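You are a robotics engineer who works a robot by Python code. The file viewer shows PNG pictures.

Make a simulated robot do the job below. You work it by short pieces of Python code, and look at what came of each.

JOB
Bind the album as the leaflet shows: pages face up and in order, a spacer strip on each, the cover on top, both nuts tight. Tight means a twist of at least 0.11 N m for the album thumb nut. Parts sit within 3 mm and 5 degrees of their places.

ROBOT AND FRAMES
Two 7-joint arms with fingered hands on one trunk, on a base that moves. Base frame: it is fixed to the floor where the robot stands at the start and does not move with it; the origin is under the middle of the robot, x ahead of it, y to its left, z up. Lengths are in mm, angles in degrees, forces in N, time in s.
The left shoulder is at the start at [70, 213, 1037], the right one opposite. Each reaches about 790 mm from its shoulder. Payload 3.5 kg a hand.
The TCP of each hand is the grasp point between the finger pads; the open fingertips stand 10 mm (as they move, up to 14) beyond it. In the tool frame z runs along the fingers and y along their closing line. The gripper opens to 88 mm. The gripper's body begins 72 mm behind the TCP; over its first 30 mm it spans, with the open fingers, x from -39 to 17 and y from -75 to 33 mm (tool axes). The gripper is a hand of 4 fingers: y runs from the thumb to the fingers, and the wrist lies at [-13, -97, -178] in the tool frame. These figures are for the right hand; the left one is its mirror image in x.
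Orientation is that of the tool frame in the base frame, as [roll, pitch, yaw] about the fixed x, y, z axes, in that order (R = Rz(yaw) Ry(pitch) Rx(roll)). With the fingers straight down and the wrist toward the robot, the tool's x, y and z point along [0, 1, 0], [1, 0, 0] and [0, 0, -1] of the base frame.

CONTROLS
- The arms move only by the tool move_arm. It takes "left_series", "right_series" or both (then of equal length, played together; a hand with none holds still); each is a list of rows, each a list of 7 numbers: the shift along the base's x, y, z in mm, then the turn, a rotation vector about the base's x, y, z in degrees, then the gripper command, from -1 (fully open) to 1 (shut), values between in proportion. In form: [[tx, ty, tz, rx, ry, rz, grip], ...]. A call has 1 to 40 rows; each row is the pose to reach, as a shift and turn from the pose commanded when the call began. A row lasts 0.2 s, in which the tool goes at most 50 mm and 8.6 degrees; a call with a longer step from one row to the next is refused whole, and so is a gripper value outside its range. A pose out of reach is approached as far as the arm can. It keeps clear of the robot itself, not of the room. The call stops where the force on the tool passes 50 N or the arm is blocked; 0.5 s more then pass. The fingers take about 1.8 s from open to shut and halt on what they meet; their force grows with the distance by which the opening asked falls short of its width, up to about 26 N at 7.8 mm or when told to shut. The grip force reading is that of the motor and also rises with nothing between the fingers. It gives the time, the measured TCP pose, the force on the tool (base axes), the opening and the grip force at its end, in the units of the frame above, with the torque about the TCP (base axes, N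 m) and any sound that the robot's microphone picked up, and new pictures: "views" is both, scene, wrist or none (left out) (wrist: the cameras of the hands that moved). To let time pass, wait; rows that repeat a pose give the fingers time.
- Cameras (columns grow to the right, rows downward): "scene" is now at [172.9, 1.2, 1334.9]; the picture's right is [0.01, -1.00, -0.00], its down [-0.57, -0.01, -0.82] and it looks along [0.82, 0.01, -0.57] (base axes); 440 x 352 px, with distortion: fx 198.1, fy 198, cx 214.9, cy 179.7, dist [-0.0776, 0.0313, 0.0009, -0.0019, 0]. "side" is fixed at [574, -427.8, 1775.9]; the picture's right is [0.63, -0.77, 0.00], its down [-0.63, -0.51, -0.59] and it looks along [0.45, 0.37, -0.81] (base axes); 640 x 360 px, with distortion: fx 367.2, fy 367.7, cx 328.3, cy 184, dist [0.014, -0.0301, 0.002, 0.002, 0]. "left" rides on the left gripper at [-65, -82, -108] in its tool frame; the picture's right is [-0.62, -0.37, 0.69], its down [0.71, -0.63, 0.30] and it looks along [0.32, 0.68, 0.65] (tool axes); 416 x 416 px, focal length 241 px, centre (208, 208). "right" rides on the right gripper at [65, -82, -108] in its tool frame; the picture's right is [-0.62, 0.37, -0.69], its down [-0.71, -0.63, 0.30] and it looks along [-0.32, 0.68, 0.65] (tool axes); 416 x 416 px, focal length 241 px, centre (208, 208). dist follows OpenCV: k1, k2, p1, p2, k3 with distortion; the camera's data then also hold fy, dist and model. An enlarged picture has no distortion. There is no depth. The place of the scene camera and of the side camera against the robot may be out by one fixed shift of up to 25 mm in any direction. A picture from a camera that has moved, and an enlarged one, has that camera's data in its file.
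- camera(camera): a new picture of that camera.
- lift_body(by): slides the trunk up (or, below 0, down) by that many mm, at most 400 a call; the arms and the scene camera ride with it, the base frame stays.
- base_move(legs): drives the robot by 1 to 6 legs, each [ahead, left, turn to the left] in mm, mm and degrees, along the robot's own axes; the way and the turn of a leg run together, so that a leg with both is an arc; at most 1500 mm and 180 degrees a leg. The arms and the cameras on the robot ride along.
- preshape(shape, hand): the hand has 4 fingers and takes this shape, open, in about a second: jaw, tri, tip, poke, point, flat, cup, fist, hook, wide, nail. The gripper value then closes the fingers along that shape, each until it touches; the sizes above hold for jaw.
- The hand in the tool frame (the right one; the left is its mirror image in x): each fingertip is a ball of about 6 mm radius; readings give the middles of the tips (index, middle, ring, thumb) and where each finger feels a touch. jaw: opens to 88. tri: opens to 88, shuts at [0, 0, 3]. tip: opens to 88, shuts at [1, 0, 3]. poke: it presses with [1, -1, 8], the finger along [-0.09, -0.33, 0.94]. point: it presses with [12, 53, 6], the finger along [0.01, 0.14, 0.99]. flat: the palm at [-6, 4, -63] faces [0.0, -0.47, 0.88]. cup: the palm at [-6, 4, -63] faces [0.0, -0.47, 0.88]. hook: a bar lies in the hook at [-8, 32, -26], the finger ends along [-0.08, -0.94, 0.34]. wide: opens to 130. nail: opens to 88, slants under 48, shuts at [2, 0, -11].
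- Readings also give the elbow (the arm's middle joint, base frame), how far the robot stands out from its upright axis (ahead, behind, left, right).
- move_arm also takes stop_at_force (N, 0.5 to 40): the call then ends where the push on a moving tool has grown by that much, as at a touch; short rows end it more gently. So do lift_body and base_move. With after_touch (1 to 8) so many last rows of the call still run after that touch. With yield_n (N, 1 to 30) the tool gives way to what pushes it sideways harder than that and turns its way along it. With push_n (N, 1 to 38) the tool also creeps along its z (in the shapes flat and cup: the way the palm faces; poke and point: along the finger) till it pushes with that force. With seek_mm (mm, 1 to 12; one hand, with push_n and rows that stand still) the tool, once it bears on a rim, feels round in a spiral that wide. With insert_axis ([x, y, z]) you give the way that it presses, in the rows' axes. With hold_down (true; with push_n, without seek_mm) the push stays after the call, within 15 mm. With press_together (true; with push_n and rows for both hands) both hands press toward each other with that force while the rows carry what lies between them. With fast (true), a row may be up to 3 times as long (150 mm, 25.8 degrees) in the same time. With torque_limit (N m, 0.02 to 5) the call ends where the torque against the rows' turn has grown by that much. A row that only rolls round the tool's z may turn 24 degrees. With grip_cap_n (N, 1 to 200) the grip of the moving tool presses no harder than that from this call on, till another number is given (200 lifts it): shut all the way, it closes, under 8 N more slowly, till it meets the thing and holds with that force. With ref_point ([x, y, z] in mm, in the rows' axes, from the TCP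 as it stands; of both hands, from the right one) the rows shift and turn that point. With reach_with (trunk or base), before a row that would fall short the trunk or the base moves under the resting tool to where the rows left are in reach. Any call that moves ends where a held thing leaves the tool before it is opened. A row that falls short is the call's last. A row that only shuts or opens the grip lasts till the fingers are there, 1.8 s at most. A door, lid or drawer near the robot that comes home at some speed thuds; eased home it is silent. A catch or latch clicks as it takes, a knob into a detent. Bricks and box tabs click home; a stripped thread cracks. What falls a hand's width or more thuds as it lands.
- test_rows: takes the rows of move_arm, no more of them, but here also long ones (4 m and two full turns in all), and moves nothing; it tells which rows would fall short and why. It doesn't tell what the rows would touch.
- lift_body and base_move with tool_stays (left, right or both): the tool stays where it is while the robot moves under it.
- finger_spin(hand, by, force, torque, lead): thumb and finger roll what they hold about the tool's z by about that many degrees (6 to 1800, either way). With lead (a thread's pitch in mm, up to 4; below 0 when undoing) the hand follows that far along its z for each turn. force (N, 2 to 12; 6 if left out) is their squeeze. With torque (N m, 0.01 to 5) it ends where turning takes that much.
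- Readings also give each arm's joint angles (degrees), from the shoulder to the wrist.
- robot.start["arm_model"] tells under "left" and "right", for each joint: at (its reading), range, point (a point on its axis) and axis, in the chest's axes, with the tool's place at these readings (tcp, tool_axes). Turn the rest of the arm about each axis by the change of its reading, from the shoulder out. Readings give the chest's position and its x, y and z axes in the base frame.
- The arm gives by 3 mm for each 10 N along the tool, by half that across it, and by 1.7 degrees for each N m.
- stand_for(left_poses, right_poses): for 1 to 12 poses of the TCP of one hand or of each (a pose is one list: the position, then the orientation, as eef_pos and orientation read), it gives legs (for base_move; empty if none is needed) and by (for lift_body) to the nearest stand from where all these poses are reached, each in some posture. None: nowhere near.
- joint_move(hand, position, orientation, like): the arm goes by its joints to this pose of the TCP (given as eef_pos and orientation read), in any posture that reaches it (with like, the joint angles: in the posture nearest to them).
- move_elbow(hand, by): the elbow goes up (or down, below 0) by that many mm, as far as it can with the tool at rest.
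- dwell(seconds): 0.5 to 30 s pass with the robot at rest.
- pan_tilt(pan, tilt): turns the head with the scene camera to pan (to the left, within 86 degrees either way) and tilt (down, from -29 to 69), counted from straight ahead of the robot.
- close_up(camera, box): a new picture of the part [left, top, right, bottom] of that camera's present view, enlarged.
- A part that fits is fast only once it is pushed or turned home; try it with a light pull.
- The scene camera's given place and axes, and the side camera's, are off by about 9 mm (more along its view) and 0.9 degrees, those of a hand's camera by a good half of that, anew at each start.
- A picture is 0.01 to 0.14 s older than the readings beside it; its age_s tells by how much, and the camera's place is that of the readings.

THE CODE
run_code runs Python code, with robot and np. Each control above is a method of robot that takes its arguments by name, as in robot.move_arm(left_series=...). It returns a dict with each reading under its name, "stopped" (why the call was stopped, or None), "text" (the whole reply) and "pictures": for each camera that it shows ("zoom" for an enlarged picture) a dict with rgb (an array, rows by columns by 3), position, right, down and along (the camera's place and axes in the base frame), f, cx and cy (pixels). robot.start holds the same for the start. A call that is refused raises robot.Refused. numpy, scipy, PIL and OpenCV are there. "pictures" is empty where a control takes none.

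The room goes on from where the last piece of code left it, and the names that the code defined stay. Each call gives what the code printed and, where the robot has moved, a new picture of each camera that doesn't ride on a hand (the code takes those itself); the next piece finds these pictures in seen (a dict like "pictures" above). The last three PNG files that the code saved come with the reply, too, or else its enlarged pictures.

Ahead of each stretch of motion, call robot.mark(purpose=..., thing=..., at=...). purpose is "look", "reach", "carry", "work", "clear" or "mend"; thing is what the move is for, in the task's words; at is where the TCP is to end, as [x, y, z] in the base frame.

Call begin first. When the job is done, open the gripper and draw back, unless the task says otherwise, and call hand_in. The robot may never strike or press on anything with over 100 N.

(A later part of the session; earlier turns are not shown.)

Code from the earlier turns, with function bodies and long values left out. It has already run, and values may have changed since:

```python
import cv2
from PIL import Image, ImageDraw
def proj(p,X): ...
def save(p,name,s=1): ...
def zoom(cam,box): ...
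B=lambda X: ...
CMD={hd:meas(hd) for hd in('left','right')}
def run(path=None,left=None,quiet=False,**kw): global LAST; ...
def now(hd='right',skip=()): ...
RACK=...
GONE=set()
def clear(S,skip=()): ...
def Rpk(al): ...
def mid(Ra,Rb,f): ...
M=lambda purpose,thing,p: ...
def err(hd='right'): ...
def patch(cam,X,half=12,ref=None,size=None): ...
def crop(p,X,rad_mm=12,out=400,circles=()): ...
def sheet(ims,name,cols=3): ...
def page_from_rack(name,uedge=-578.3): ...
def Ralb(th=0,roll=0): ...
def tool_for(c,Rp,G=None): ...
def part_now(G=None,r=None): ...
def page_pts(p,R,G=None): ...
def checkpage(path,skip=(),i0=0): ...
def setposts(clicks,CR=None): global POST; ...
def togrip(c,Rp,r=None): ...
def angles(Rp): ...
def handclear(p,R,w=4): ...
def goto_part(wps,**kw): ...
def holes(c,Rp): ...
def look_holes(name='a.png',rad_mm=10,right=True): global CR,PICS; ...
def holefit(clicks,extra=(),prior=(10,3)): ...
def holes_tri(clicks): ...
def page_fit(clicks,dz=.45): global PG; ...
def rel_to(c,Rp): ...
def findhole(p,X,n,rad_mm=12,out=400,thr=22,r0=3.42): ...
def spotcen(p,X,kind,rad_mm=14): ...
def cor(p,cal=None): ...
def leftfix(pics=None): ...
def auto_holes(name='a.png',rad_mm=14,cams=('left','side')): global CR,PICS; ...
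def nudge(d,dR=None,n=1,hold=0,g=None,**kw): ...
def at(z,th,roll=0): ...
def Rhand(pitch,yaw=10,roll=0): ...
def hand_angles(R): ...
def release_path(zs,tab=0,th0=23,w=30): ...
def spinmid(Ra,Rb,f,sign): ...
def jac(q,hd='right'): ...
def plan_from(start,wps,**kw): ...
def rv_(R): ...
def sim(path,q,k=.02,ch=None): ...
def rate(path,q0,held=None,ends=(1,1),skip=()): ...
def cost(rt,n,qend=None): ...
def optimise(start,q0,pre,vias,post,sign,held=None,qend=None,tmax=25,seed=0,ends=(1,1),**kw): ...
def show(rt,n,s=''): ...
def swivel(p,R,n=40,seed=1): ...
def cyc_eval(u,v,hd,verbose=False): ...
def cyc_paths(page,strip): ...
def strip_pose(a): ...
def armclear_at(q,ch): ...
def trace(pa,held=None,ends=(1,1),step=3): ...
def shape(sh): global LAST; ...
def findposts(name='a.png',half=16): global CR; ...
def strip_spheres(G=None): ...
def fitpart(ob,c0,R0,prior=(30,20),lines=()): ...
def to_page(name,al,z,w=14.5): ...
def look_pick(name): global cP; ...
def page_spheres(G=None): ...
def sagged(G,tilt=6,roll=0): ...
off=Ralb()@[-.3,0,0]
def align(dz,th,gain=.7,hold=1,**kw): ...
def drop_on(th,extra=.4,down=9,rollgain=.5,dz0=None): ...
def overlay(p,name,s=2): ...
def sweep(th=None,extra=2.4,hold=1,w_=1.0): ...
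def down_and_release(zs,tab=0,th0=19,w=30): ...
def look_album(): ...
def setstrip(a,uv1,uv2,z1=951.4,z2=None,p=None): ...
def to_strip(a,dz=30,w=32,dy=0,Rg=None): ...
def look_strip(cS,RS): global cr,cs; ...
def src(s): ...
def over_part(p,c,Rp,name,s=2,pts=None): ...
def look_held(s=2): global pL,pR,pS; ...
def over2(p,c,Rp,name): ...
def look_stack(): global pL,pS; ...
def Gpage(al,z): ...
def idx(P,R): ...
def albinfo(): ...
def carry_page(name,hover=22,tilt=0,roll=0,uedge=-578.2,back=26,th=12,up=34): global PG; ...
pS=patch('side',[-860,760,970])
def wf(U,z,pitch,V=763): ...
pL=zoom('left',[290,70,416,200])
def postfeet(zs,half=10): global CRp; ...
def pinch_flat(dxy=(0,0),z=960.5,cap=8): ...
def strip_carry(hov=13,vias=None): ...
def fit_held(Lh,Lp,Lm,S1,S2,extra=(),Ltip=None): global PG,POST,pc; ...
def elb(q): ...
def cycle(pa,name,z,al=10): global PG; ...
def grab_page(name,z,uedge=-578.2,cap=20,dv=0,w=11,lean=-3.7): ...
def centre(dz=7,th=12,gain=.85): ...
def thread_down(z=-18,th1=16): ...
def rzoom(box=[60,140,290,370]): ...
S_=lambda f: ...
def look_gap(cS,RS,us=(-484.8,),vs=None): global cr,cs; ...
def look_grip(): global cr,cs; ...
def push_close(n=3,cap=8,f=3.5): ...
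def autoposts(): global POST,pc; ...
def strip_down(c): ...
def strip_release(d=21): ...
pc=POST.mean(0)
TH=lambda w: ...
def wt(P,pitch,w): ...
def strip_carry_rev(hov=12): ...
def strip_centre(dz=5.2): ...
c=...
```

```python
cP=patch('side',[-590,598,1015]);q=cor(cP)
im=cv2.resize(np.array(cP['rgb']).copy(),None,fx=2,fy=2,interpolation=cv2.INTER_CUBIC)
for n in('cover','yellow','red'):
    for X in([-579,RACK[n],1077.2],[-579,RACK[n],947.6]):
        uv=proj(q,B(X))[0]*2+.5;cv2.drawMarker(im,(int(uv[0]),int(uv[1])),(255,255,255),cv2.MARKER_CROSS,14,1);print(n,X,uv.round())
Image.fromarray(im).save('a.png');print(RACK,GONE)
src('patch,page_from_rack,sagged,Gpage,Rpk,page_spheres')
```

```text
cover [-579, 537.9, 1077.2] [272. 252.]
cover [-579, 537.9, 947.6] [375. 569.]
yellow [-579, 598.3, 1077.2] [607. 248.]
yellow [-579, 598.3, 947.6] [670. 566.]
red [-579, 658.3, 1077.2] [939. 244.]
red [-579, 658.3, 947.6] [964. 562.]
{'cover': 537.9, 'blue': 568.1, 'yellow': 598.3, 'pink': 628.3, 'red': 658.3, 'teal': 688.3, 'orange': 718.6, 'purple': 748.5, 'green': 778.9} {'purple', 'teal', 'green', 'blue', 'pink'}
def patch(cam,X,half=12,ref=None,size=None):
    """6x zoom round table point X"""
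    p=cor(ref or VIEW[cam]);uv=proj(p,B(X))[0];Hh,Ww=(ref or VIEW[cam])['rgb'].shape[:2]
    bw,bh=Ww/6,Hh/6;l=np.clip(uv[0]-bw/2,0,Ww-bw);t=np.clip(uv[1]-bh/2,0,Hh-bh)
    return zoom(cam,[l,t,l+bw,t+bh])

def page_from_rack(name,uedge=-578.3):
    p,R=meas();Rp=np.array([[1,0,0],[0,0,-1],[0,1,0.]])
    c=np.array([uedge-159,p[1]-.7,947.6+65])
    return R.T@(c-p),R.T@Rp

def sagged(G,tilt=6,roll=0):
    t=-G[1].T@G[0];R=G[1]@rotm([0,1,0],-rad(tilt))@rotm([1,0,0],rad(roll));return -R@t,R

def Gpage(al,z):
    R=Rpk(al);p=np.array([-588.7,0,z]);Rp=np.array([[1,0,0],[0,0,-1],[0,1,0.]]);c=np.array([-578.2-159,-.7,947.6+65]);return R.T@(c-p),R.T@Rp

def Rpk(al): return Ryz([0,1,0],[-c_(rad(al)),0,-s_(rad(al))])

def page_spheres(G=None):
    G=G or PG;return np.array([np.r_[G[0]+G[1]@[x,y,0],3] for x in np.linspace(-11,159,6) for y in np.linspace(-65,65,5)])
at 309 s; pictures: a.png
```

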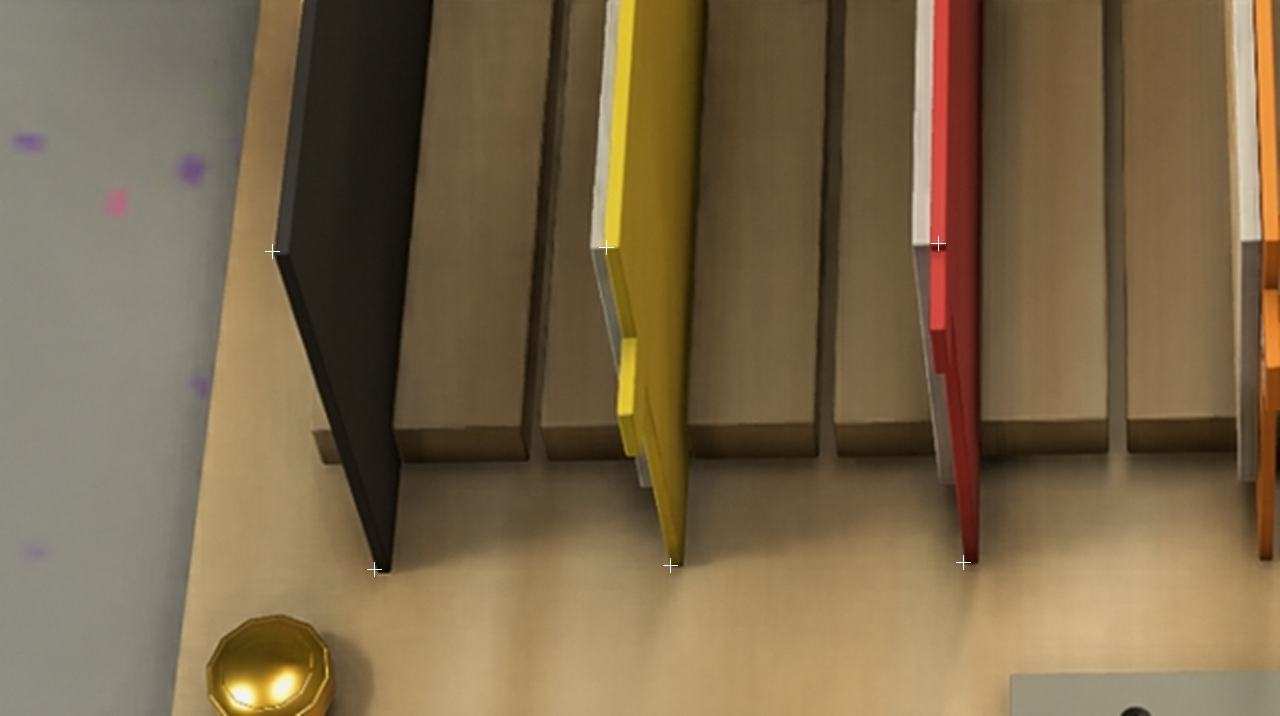

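```python
pa=to_page('yellow',10,1008);cycle(pa,'yellow',1008)
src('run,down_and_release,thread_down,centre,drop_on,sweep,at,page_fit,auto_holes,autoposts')
```

```text
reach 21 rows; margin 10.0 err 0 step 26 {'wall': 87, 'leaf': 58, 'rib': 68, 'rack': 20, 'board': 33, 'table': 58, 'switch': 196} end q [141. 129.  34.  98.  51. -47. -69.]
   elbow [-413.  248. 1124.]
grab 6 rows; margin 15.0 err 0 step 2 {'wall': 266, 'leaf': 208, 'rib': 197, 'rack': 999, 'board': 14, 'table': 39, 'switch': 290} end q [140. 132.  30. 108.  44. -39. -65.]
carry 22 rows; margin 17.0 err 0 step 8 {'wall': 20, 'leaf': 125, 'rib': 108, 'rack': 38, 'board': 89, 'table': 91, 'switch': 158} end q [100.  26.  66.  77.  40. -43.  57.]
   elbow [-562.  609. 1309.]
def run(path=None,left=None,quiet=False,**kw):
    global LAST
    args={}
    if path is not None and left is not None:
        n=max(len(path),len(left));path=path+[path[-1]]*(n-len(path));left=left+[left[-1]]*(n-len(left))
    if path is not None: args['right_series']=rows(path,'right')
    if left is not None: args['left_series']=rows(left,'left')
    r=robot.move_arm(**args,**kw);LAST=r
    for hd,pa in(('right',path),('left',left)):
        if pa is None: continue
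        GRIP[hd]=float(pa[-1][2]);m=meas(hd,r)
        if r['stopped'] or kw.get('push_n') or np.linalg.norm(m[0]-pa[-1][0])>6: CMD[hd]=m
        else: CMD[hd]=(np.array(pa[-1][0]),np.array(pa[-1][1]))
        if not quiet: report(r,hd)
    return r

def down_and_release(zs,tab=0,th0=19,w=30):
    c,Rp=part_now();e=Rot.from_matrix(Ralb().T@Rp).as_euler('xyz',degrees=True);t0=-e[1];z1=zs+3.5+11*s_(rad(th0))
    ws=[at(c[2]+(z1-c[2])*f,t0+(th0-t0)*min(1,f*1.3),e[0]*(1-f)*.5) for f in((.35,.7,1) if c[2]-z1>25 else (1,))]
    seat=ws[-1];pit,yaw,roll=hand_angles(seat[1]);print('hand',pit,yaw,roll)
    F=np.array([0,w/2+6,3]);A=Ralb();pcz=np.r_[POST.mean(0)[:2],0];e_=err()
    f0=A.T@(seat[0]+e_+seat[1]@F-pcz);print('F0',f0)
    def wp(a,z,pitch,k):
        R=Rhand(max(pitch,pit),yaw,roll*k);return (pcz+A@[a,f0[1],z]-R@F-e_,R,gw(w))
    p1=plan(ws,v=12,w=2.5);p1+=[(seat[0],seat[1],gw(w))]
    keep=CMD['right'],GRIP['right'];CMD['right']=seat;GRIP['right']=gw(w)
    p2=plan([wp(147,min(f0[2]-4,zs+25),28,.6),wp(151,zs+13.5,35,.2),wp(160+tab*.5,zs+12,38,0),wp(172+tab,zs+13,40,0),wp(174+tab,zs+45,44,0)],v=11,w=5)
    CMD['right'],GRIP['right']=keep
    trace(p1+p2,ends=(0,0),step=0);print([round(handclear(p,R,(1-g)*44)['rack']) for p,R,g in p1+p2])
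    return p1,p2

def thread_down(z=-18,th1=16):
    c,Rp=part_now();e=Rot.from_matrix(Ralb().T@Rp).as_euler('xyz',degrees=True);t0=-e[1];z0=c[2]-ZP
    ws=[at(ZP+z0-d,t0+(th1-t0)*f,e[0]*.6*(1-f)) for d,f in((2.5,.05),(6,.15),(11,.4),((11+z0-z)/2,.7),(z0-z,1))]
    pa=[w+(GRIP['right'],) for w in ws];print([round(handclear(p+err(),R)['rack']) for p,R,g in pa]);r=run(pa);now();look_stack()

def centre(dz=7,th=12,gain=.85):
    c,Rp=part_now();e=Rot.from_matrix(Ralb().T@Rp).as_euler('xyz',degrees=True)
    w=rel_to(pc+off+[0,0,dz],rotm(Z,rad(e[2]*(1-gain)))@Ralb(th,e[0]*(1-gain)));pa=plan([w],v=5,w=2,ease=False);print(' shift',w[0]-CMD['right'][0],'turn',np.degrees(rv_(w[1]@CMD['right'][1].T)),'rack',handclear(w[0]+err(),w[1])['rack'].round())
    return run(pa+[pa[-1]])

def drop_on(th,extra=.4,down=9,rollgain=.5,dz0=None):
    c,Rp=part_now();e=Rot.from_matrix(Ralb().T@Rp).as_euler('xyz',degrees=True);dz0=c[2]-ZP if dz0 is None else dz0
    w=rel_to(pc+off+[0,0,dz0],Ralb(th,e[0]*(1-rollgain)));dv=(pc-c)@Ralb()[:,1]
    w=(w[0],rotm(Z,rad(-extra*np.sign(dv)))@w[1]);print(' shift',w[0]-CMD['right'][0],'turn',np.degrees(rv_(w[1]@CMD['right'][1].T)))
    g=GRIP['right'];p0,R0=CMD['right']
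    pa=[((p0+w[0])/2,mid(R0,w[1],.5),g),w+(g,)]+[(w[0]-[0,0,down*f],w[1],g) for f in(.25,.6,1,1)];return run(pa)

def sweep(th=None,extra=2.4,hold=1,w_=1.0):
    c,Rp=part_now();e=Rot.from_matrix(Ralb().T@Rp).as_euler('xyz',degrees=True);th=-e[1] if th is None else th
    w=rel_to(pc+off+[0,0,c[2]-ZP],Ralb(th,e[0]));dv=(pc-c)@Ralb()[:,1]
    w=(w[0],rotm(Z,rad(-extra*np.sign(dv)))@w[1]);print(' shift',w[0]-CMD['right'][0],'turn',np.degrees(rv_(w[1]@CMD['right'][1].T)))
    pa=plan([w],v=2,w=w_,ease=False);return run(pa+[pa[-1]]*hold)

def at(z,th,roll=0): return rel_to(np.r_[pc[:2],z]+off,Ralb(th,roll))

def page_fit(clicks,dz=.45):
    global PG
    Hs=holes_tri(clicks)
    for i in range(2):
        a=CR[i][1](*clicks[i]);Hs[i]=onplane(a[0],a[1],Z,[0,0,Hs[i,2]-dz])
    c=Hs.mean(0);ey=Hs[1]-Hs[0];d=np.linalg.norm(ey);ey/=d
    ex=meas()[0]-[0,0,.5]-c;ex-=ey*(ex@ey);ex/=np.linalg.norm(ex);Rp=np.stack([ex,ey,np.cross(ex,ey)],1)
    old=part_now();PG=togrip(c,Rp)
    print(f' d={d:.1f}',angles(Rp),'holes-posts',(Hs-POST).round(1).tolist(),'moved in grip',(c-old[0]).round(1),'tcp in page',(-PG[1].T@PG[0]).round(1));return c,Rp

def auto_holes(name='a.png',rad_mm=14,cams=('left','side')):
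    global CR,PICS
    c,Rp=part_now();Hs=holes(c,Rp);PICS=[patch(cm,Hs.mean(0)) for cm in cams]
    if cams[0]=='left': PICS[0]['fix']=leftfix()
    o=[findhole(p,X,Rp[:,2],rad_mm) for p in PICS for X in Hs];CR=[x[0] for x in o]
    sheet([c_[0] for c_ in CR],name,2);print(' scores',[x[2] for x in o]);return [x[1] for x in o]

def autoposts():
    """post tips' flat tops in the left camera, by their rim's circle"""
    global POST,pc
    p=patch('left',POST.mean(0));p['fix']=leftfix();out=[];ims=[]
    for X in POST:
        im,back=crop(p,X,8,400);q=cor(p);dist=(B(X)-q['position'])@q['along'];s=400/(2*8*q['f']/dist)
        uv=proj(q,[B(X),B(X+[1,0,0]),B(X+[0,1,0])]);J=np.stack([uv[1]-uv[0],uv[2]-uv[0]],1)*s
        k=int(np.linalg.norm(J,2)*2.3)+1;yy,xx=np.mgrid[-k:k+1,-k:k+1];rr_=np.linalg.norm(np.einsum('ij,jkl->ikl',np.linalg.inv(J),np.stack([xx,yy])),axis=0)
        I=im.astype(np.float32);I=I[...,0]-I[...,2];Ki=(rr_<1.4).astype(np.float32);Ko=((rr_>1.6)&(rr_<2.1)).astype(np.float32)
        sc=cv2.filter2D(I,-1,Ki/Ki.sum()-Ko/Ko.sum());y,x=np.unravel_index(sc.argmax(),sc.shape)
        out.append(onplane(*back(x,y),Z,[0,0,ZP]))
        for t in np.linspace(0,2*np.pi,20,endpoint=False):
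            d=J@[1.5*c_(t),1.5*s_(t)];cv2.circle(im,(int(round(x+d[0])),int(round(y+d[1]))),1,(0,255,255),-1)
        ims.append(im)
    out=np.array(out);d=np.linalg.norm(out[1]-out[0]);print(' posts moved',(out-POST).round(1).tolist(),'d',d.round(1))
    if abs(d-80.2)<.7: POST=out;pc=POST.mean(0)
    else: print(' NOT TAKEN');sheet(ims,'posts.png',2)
at 309 s; pictures: none, as the robot has not moved
```

```python
M('reach','yellow page 3',[-588,598,1008]);r=run(pa,grip_cap_n=20);look_pick('yellow');autoposts();albinfo()
cR=zoom('right',[60,140,290,370]);save(cR,'a.png',2)
```

```text
t=314.0 stop=None p=[-536.35  596.39 1013.2 ] dp=[ 1.65 -0.61  2.2 ] dR=[ 0.03 -0.   -0.29] F=[0.13 0.15 0.3 ] w=12.1 gf=0.1 q=[140. 129.  36. 100.  51. -46. -68.] elb=[-411.  240. 1118.] chestz=1266.9
 posts moved [[1.9, -0.5, 0.0], [1.5, -0.7, 0.0]] d 80.1
yaw 4.2 shift [-35.24   0.82] 35.2 [[-1022.25   730.34  1010.4 ]
 [-1028.07   810.25  1010.4 ]]
at 314 s; pictures: scene, side, b.png, a.png
```

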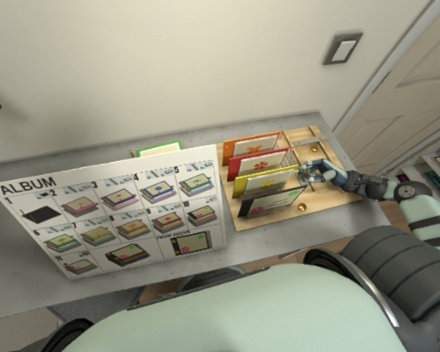

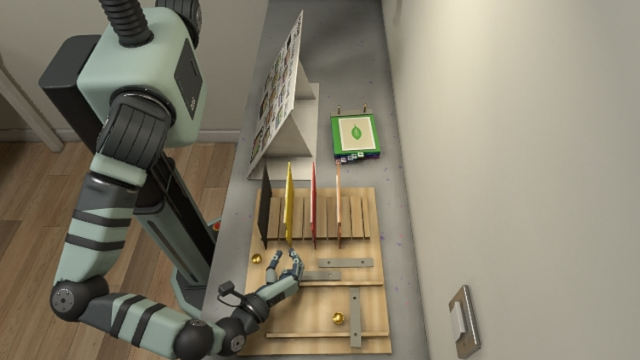

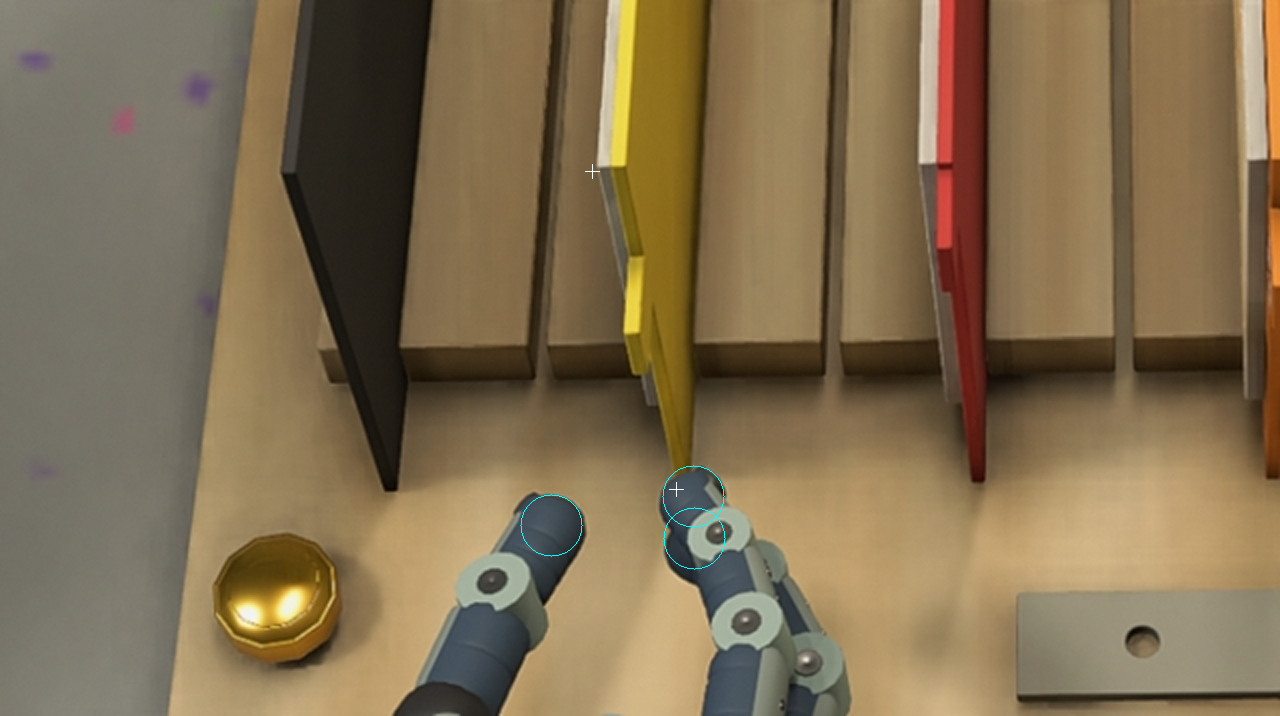

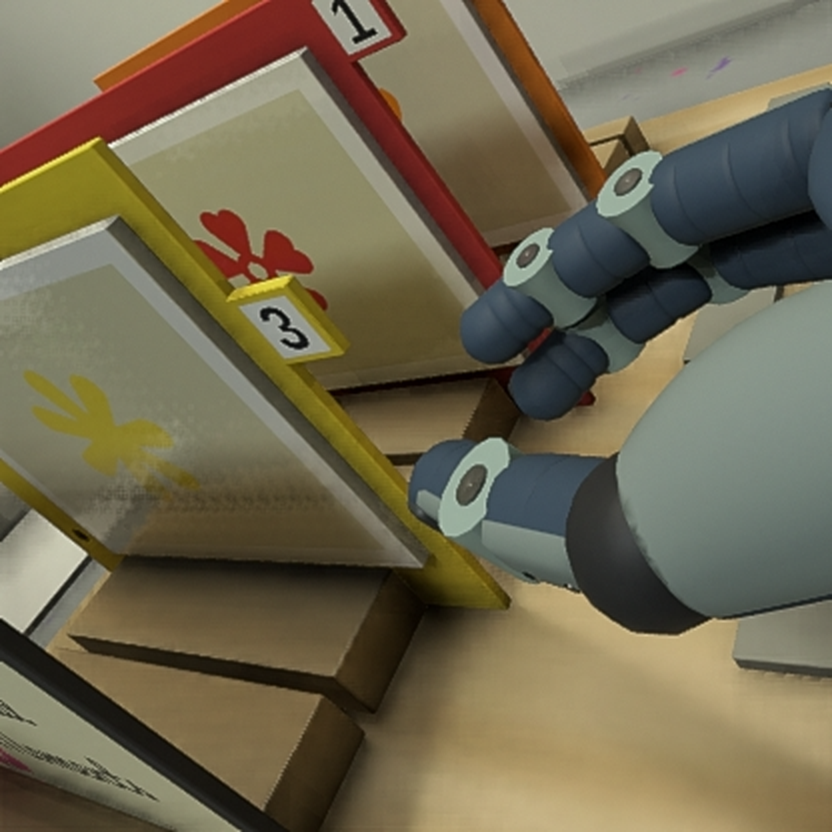

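```python
r=grab_page('yellow',1007,uedge=-579,lean=0,w=13);look_pick('yellow');cR=zoom('right',[60,140,290,370]);save(cR,'a.png',2)
```

```text
t=315.6 stop=None p=[-590.98  597.9  1002.6 ] dp=[ 0.17 -1.4  -2.2 ] dR=[-0.07  0.   -0.3 ] F=[0.28 0.02 0.3 ] w=12.1 gf=0.0 q=[142. 135.  31. 108.  48. -37. -66.] elb=[-431.  232. 1095.] chestz=1267.1
t=316.9 stop=None p=[-590.34  597.89 1002.8 ] dp=[ 0.81 -1.42 -2.  ] dR=[-0.07  0.   -0.3 ] F=[ 0.02 -0.28  0.4 ] w=0.8 gf=20.3 q=[142. 135.  32. 108.  48. -37. -66.] elb=[-431.  232. 1095.] chestz=1267.1
   left_mean force [0.09, -0.13, -0.16]
   right_mean force [-0.03, 0.11, 0.19]
   right_touch [[8.3, 3.6, 3.1], [-4.8, 2.5, 2.9], None, [1.3, -3.9, 1.8]]
[[7.9, 5.7, 2.6], [-5.3, 5.2, 2.4], [-21.0, -6.5, -49.6], [0.8, -7.4, 2.7]]
at 317 s; pictures: scene, side, b.png, a.png
```

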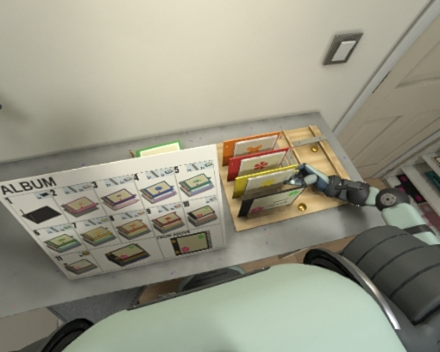

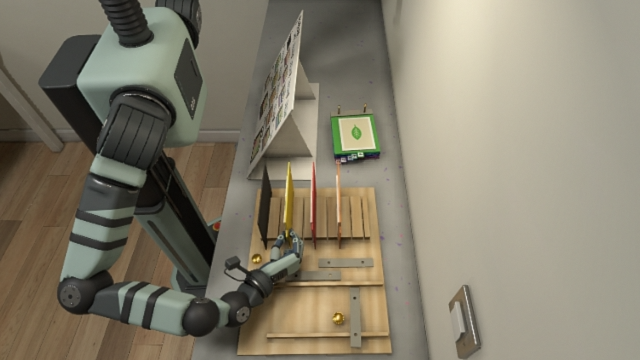

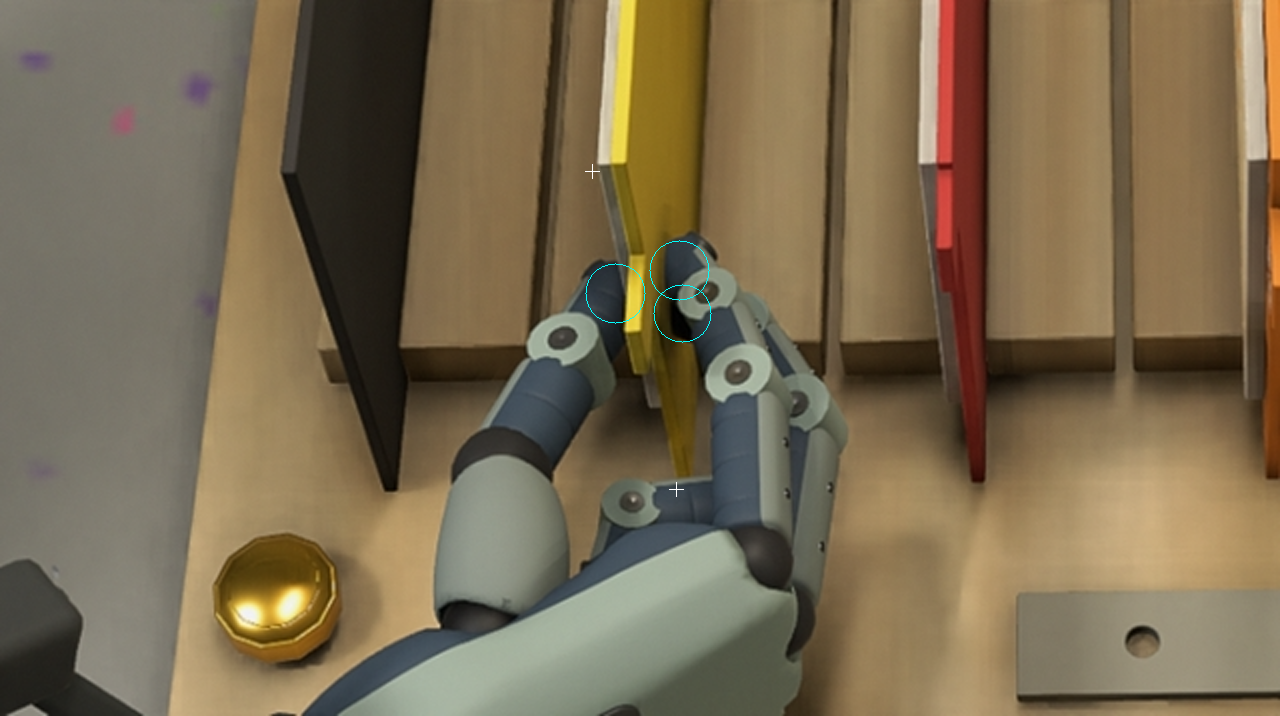

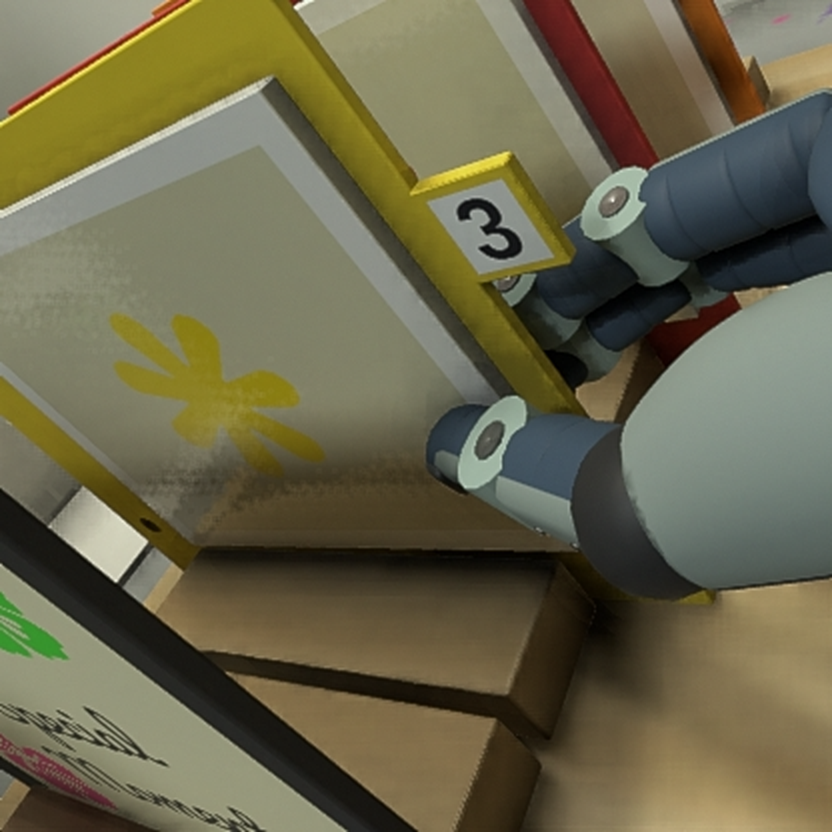

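```python
pa=carry_page('yellow',uedge=-579.4)
```

```text
25 rows; margin 14.0 err 0 step 8 {'wall': 24, 'leaf': 54, 'rib': 38, 'rack': 34, 'board': 89, 'table': 88, 'switch': 160} end q [102.  25.  65.  78.  38. -43.  59.]
  test: every row is in reach
at 317 s; pictures: scene, side
```

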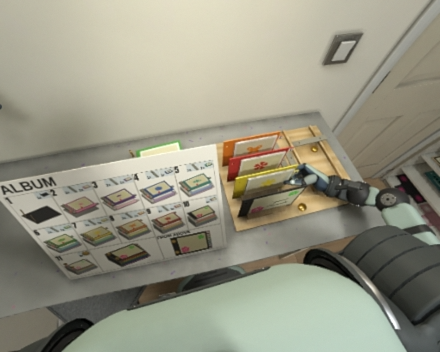

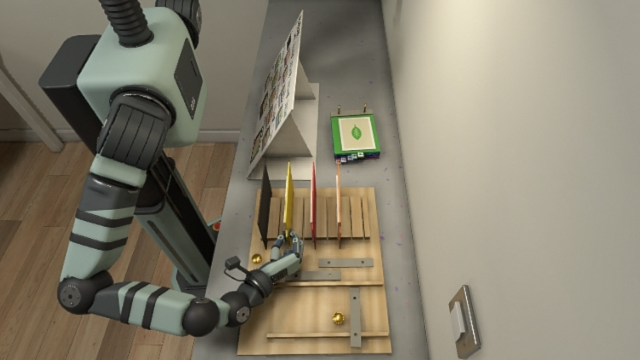

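```python
M('carry','yellow page 3',pa[-1][0]-[0,0,45]);r=run(pa);now();cl=auto_holes(rad_mm=20);print(cl)
```

```text
t=323.0 stop=None p=[-880.58  771.11 1060.4 ] dp=[-0.72  0.07 -2.1 ] dR=[-0.16 -0.24 -0.11] F=[ 0.06 -0.7   0.1 ] w=0.8 gf=20.3 q=[103.  26.  62.  81.  35. -43.  62.] elb=[-555.  605. 1321.] chestz=1267.1
   right_touch [[8.2, 4.1, 3.7], [-4.4, 2.7, 2.4], None, [2.1, -3.7, 2.3]]
  clear hand {'wall': 28, 'leaf': 141, 'rib': 105, 'rack': 44, 'board': 89, 'table': 94, 'switch': 318} arm {'wall': 67, 'leaf': 124, 'rib': 151, 'rack': 99, 'board': 189, 'table': 214, 'switch': 260}
 scores [13.0, 26.8, 6.9, 6.7]
[(295.0, 212.0), (280.0, 266.0), (131.0, 258.0), (115.0, 290.0)]
at 323 s; pictures: scene, side, a.png
```

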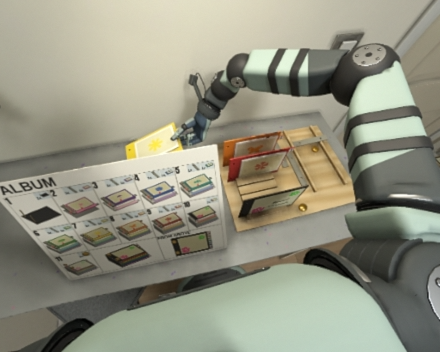

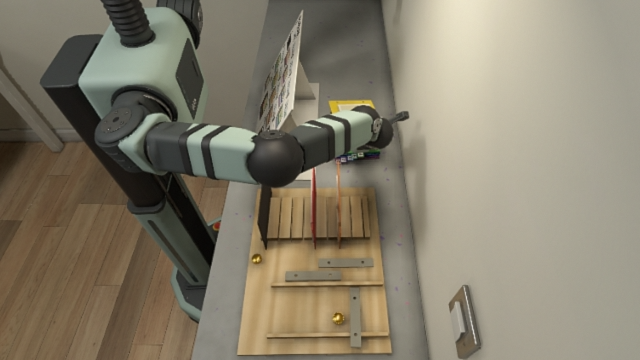

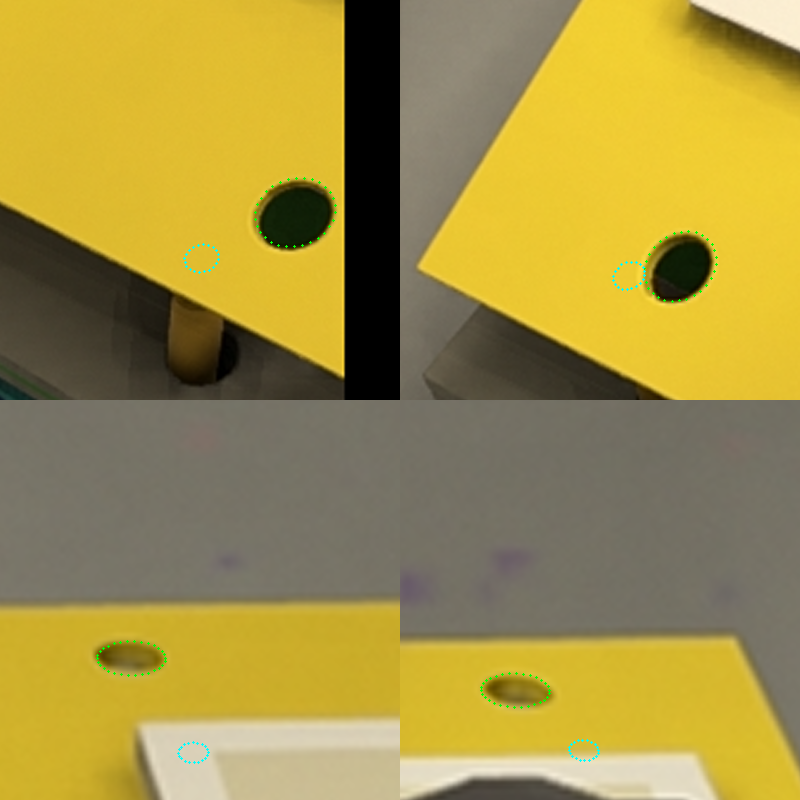

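```python
c,Rp=page_fit(cl);print(off)
```

```text
d=80.1 roll -5.1 tilt 14.3 yaw 3.4 holes-posts [[4.3, -6.2, 15.9], [1.3, -6.8, 8.9]] moved in grip [ 3.4 -6.8 -6.9] tcp in page [146.4 -11.6   0.5]
[-0.3   0.03  0.  ]
at 323 s; pictures: none, as the robot has not moved
```

```python
r=centre(7.5,12);now();cl=auto_holes();c,Rp=page_fit(cl)
```

```text
shift [ -1.3   -0.63 -11.43] turn [ 3.97  2.73 -1.93] rack 38.0
t=323.9 stop=None p=[-880.26  769.01 1051.  ] dp=[ 0.9  -1.4  -0.07] dR=[-0.35 -0.24  0.31] F=[ 0.23 -0.19 -0.5 ] w=0.8 gf=19.8 q=[101.  29.  63.  85.  31. -36.  61.] elb=[-538.  601. 1306.] chestz=1267.1
   right_touch [[8.9, 3.6, 3.0], [-3.6, 2.7, 3.1], None, [1.8, -4.2, 1.8]]
  clear hand {'wall': 39, 'leaf': 139, 'rib': 100, 'rack': 36, 'board': 77, 'table': 82, 'switch': 314} arm {'wall': 81, 'leaf': 122, 'rib': 141, 'rack': 78, 'board': 173, 'table': 198, 'switch': 253}
 scores [28.0, 25.3, 7.3, 7.0]
 d=80.4 roll -1.3 tilt 12.2 yaw 0.9 holes-posts [[1.8, -2.1, 9.9], [0.8, -1.9, 8.0]] moved in grip [-0.   0.6 -0.5] tcp in page [146.5 -12.1   0.5]
at 324 s; pictures: scene, side, a.png
```

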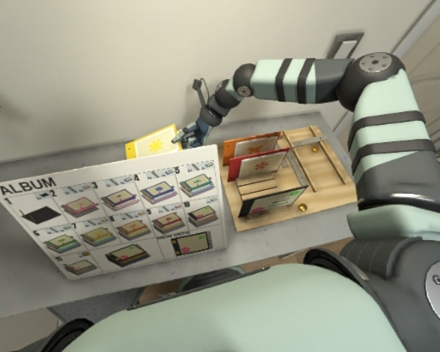

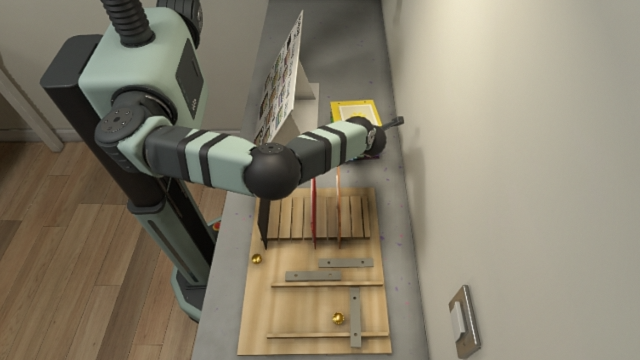

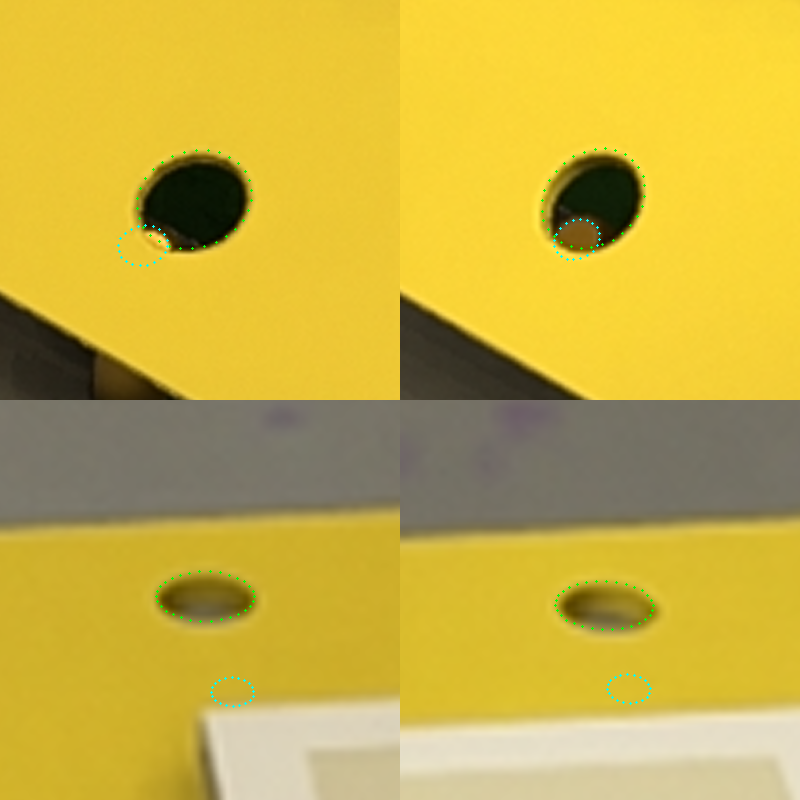

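```python
r=centre(5.3,12,gain=1.0);cl=auto_holes();c,Rp=page_fit(cl)
```

```text
shift [-1.47 -0.32 -4.36] turn [ 1.28  0.28 -0.67] rack 33.0
t=324.5 stop=None p=[-879.89  768.05 1045.5 ] dp=[ 2.74 -2.05 -1.21] dR=[-0.16 -0.21  0.18] F=[-0.32  0.4  -0.8 ] w=0.8 gf=19.8 q=[100.  30.  63.  87.  30. -34.  61.] elb=[-534.  600. 1306.] chestz=1267.1
   right_touch [[7.5, 4.1, 2.9], [-4.4, 2.5, 4.4], None, [1.6, -3.6, 2.2]]
 scores [23.7, 22.9, 7.1, 7.5]
 d=80.2 roll 0.1 tilt 11.5 yaw 0.0 holes-posts [[0.3, 0.1, 5.1], [0.2, 0.2, 5.2]] moved in grip [-1.3  0.4  0.9] tcp in page [147.5 -13.    0.5]
at 325 s; pictures: scene, side, a.png
```

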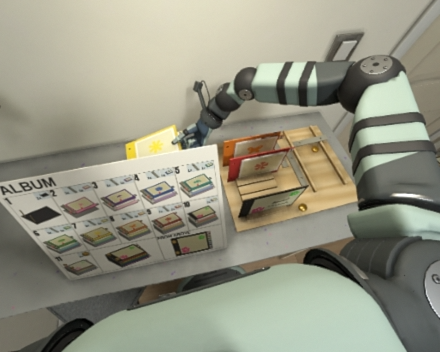

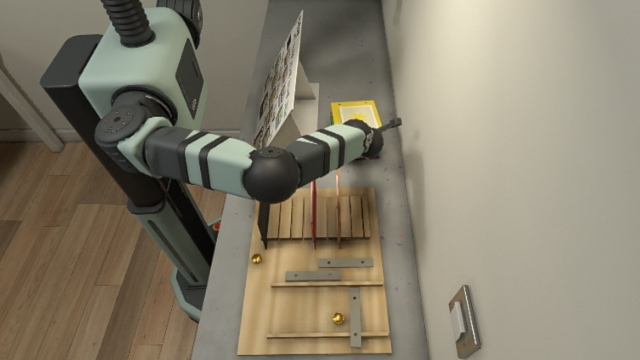

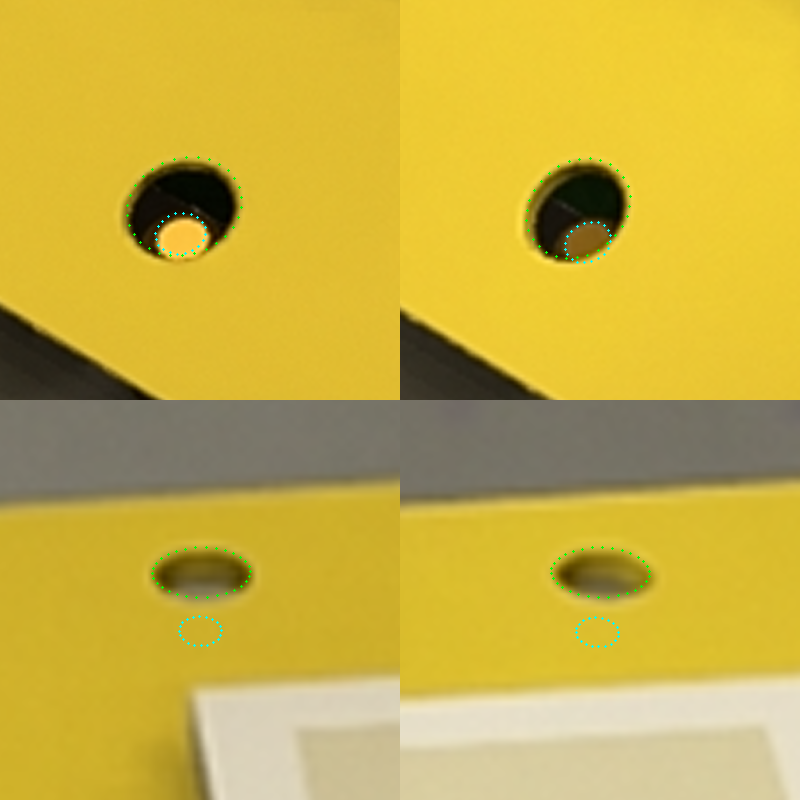

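```python
thread_down(z=-18,th1=14.5)
```

```text
[31, 29, 29, 28, 27]
t=325.9 stop=None p=[-884.38  769.09 1030.1 ] dp=[ 0.52 -0.63 -0.93] dR=[-0.14 -0.05  0.37] F=[-0.22  0.05 -0.9 ] w=0.0 gf=19.6 q=[100.  28.  62.  86.  31. -32.  61.] elb=[-545.  603. 1303.] chestz=1267.1
   right_touch [[9.5, 4.1, 3.2], [-4.3, 3.1, 2.7], None, [2.4, -2.9, 3.1]]
  clear hand {'wall': 45, 'leaf': 136, 'rib': 95, 'rack': 29, 'board': 65, 'table': 63, 'switch': 325} arm {'wall': 88, 'leaf': 112, 'rib': 128, 'rack': 64, 'board': 160, 'table': 185, 'switch': 258}
at 326 s; pictures: scene, side, a.png, b.png
```

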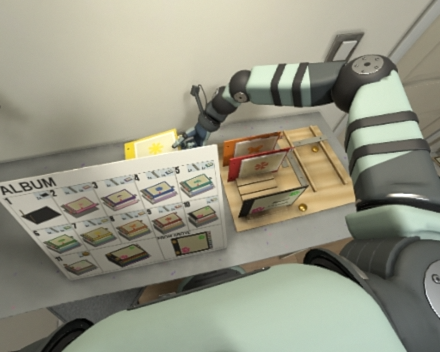

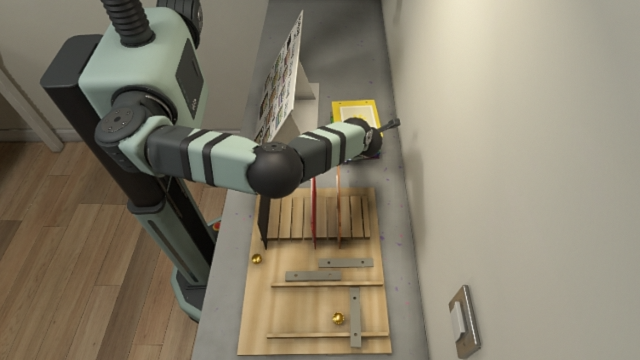

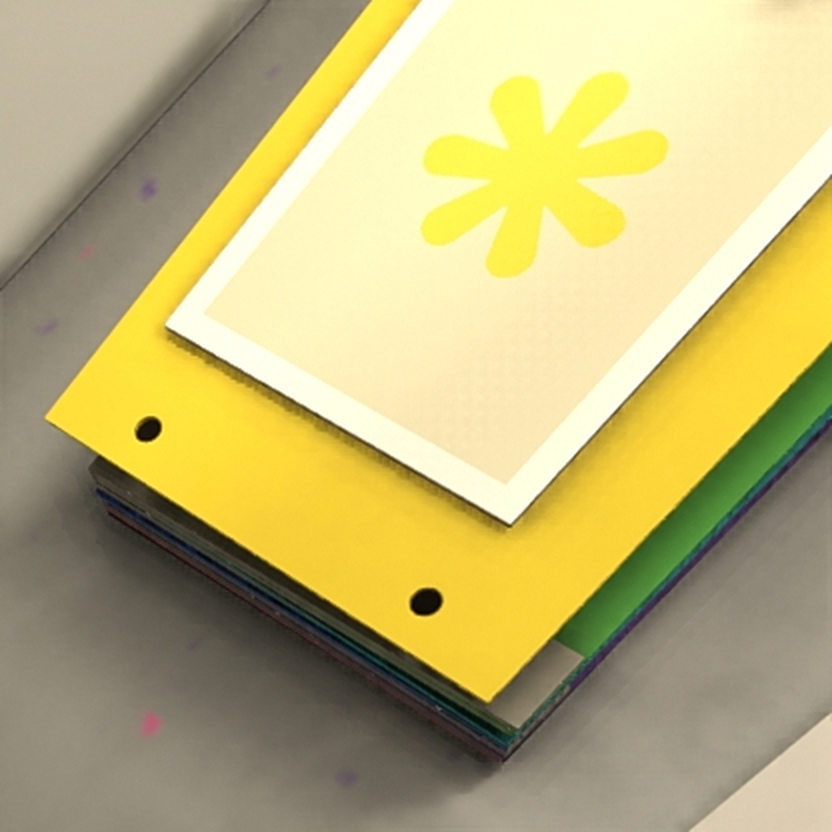

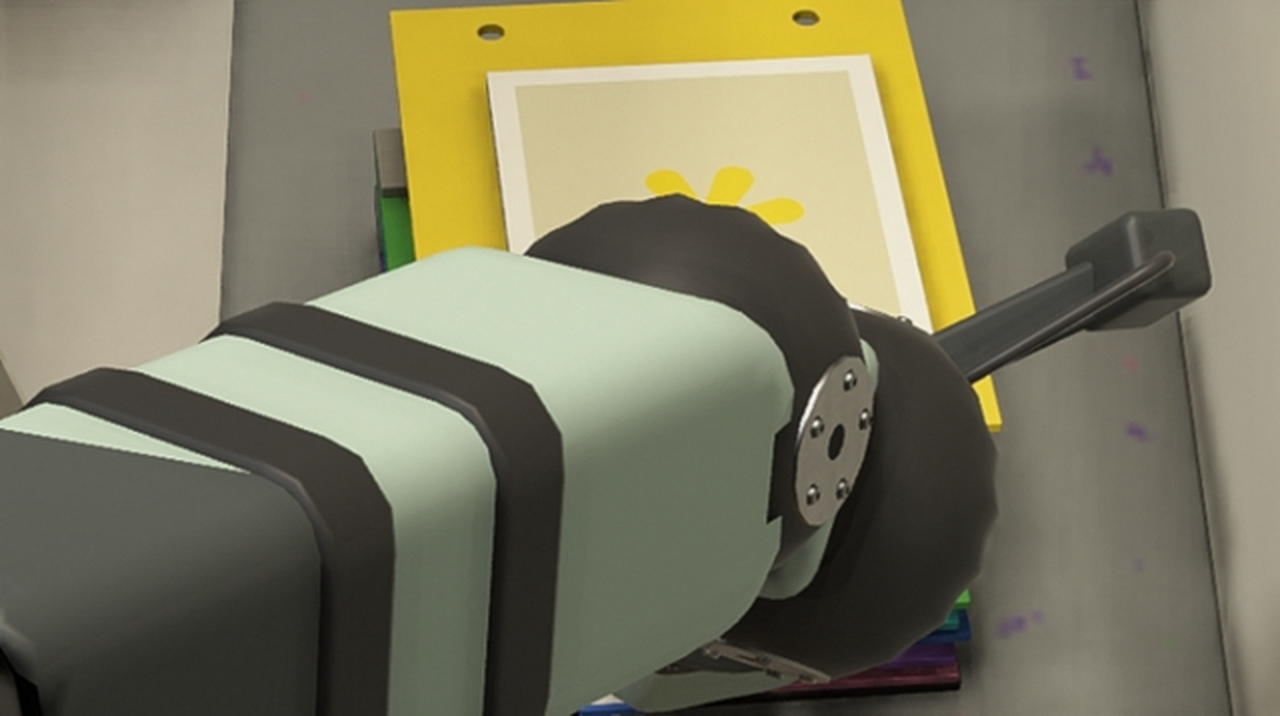

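```python
PG=togrip(pc+[-6,1,3],Ralb(6.5));cl=auto_holes();c,Rp=page_fit(cl);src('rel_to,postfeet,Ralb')
```

```text
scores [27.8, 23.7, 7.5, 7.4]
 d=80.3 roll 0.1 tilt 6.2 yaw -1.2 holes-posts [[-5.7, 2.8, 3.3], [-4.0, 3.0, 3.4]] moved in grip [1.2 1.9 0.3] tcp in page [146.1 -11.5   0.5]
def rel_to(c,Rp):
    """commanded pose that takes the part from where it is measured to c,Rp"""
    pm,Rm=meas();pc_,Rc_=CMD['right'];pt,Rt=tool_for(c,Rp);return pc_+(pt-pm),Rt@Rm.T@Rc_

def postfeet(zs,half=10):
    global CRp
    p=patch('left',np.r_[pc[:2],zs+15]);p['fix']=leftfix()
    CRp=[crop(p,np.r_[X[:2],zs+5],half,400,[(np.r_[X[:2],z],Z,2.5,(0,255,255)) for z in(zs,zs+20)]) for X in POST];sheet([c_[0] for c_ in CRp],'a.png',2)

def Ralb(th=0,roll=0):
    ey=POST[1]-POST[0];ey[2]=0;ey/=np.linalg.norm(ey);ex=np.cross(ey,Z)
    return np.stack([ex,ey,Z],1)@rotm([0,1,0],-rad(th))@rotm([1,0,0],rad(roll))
at 326 s; pictures: a.png
```

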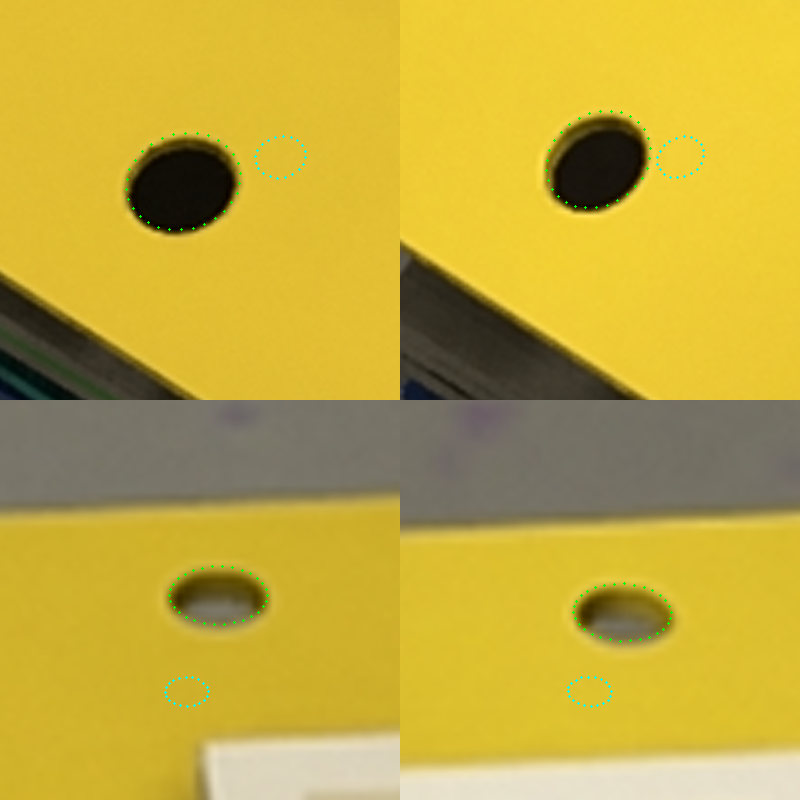

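```python
M('mend','yellow page 3',CMD['right'][0]+[5,0,0]);r=sweep(extra=.25,hold=1,w_=.8);now();look_stack()
```

```text
shift [4.6  0.28 0.  ] turn [-0.    0.    1.48]
t=326.8 stop=None p=[-879.79  769.41 1030.7 ] dp=[ 0.51 -0.6  -0.33] dR=[-0.26  0.02  0.3 ] F=[-0.53 -0.47 -0.5 ] w=0.0 gf=20.3 q=[101.  28.  61.  84.  31. -34.  59.] elb=[-548.  606. 1300.] chestz=1267.1
   right_touch [[9.1, 4.4, 3.3], [-4.0, 3.4, 2.7], None, [2.3, -2.7, 3.8]]
  clear hand {'wall': 41, 'leaf': 142, 'rib': 96, 'rack': 31, 'board': 63, 'table': 64, 'switch': 319} arm {'wall': 82, 'leaf': 117, 'rib': 134, 'rack': 67, 'board': 161, 'table': 186, 'switch': 256}
at 327 s; pictures: scene, side, a.png, b.png
```

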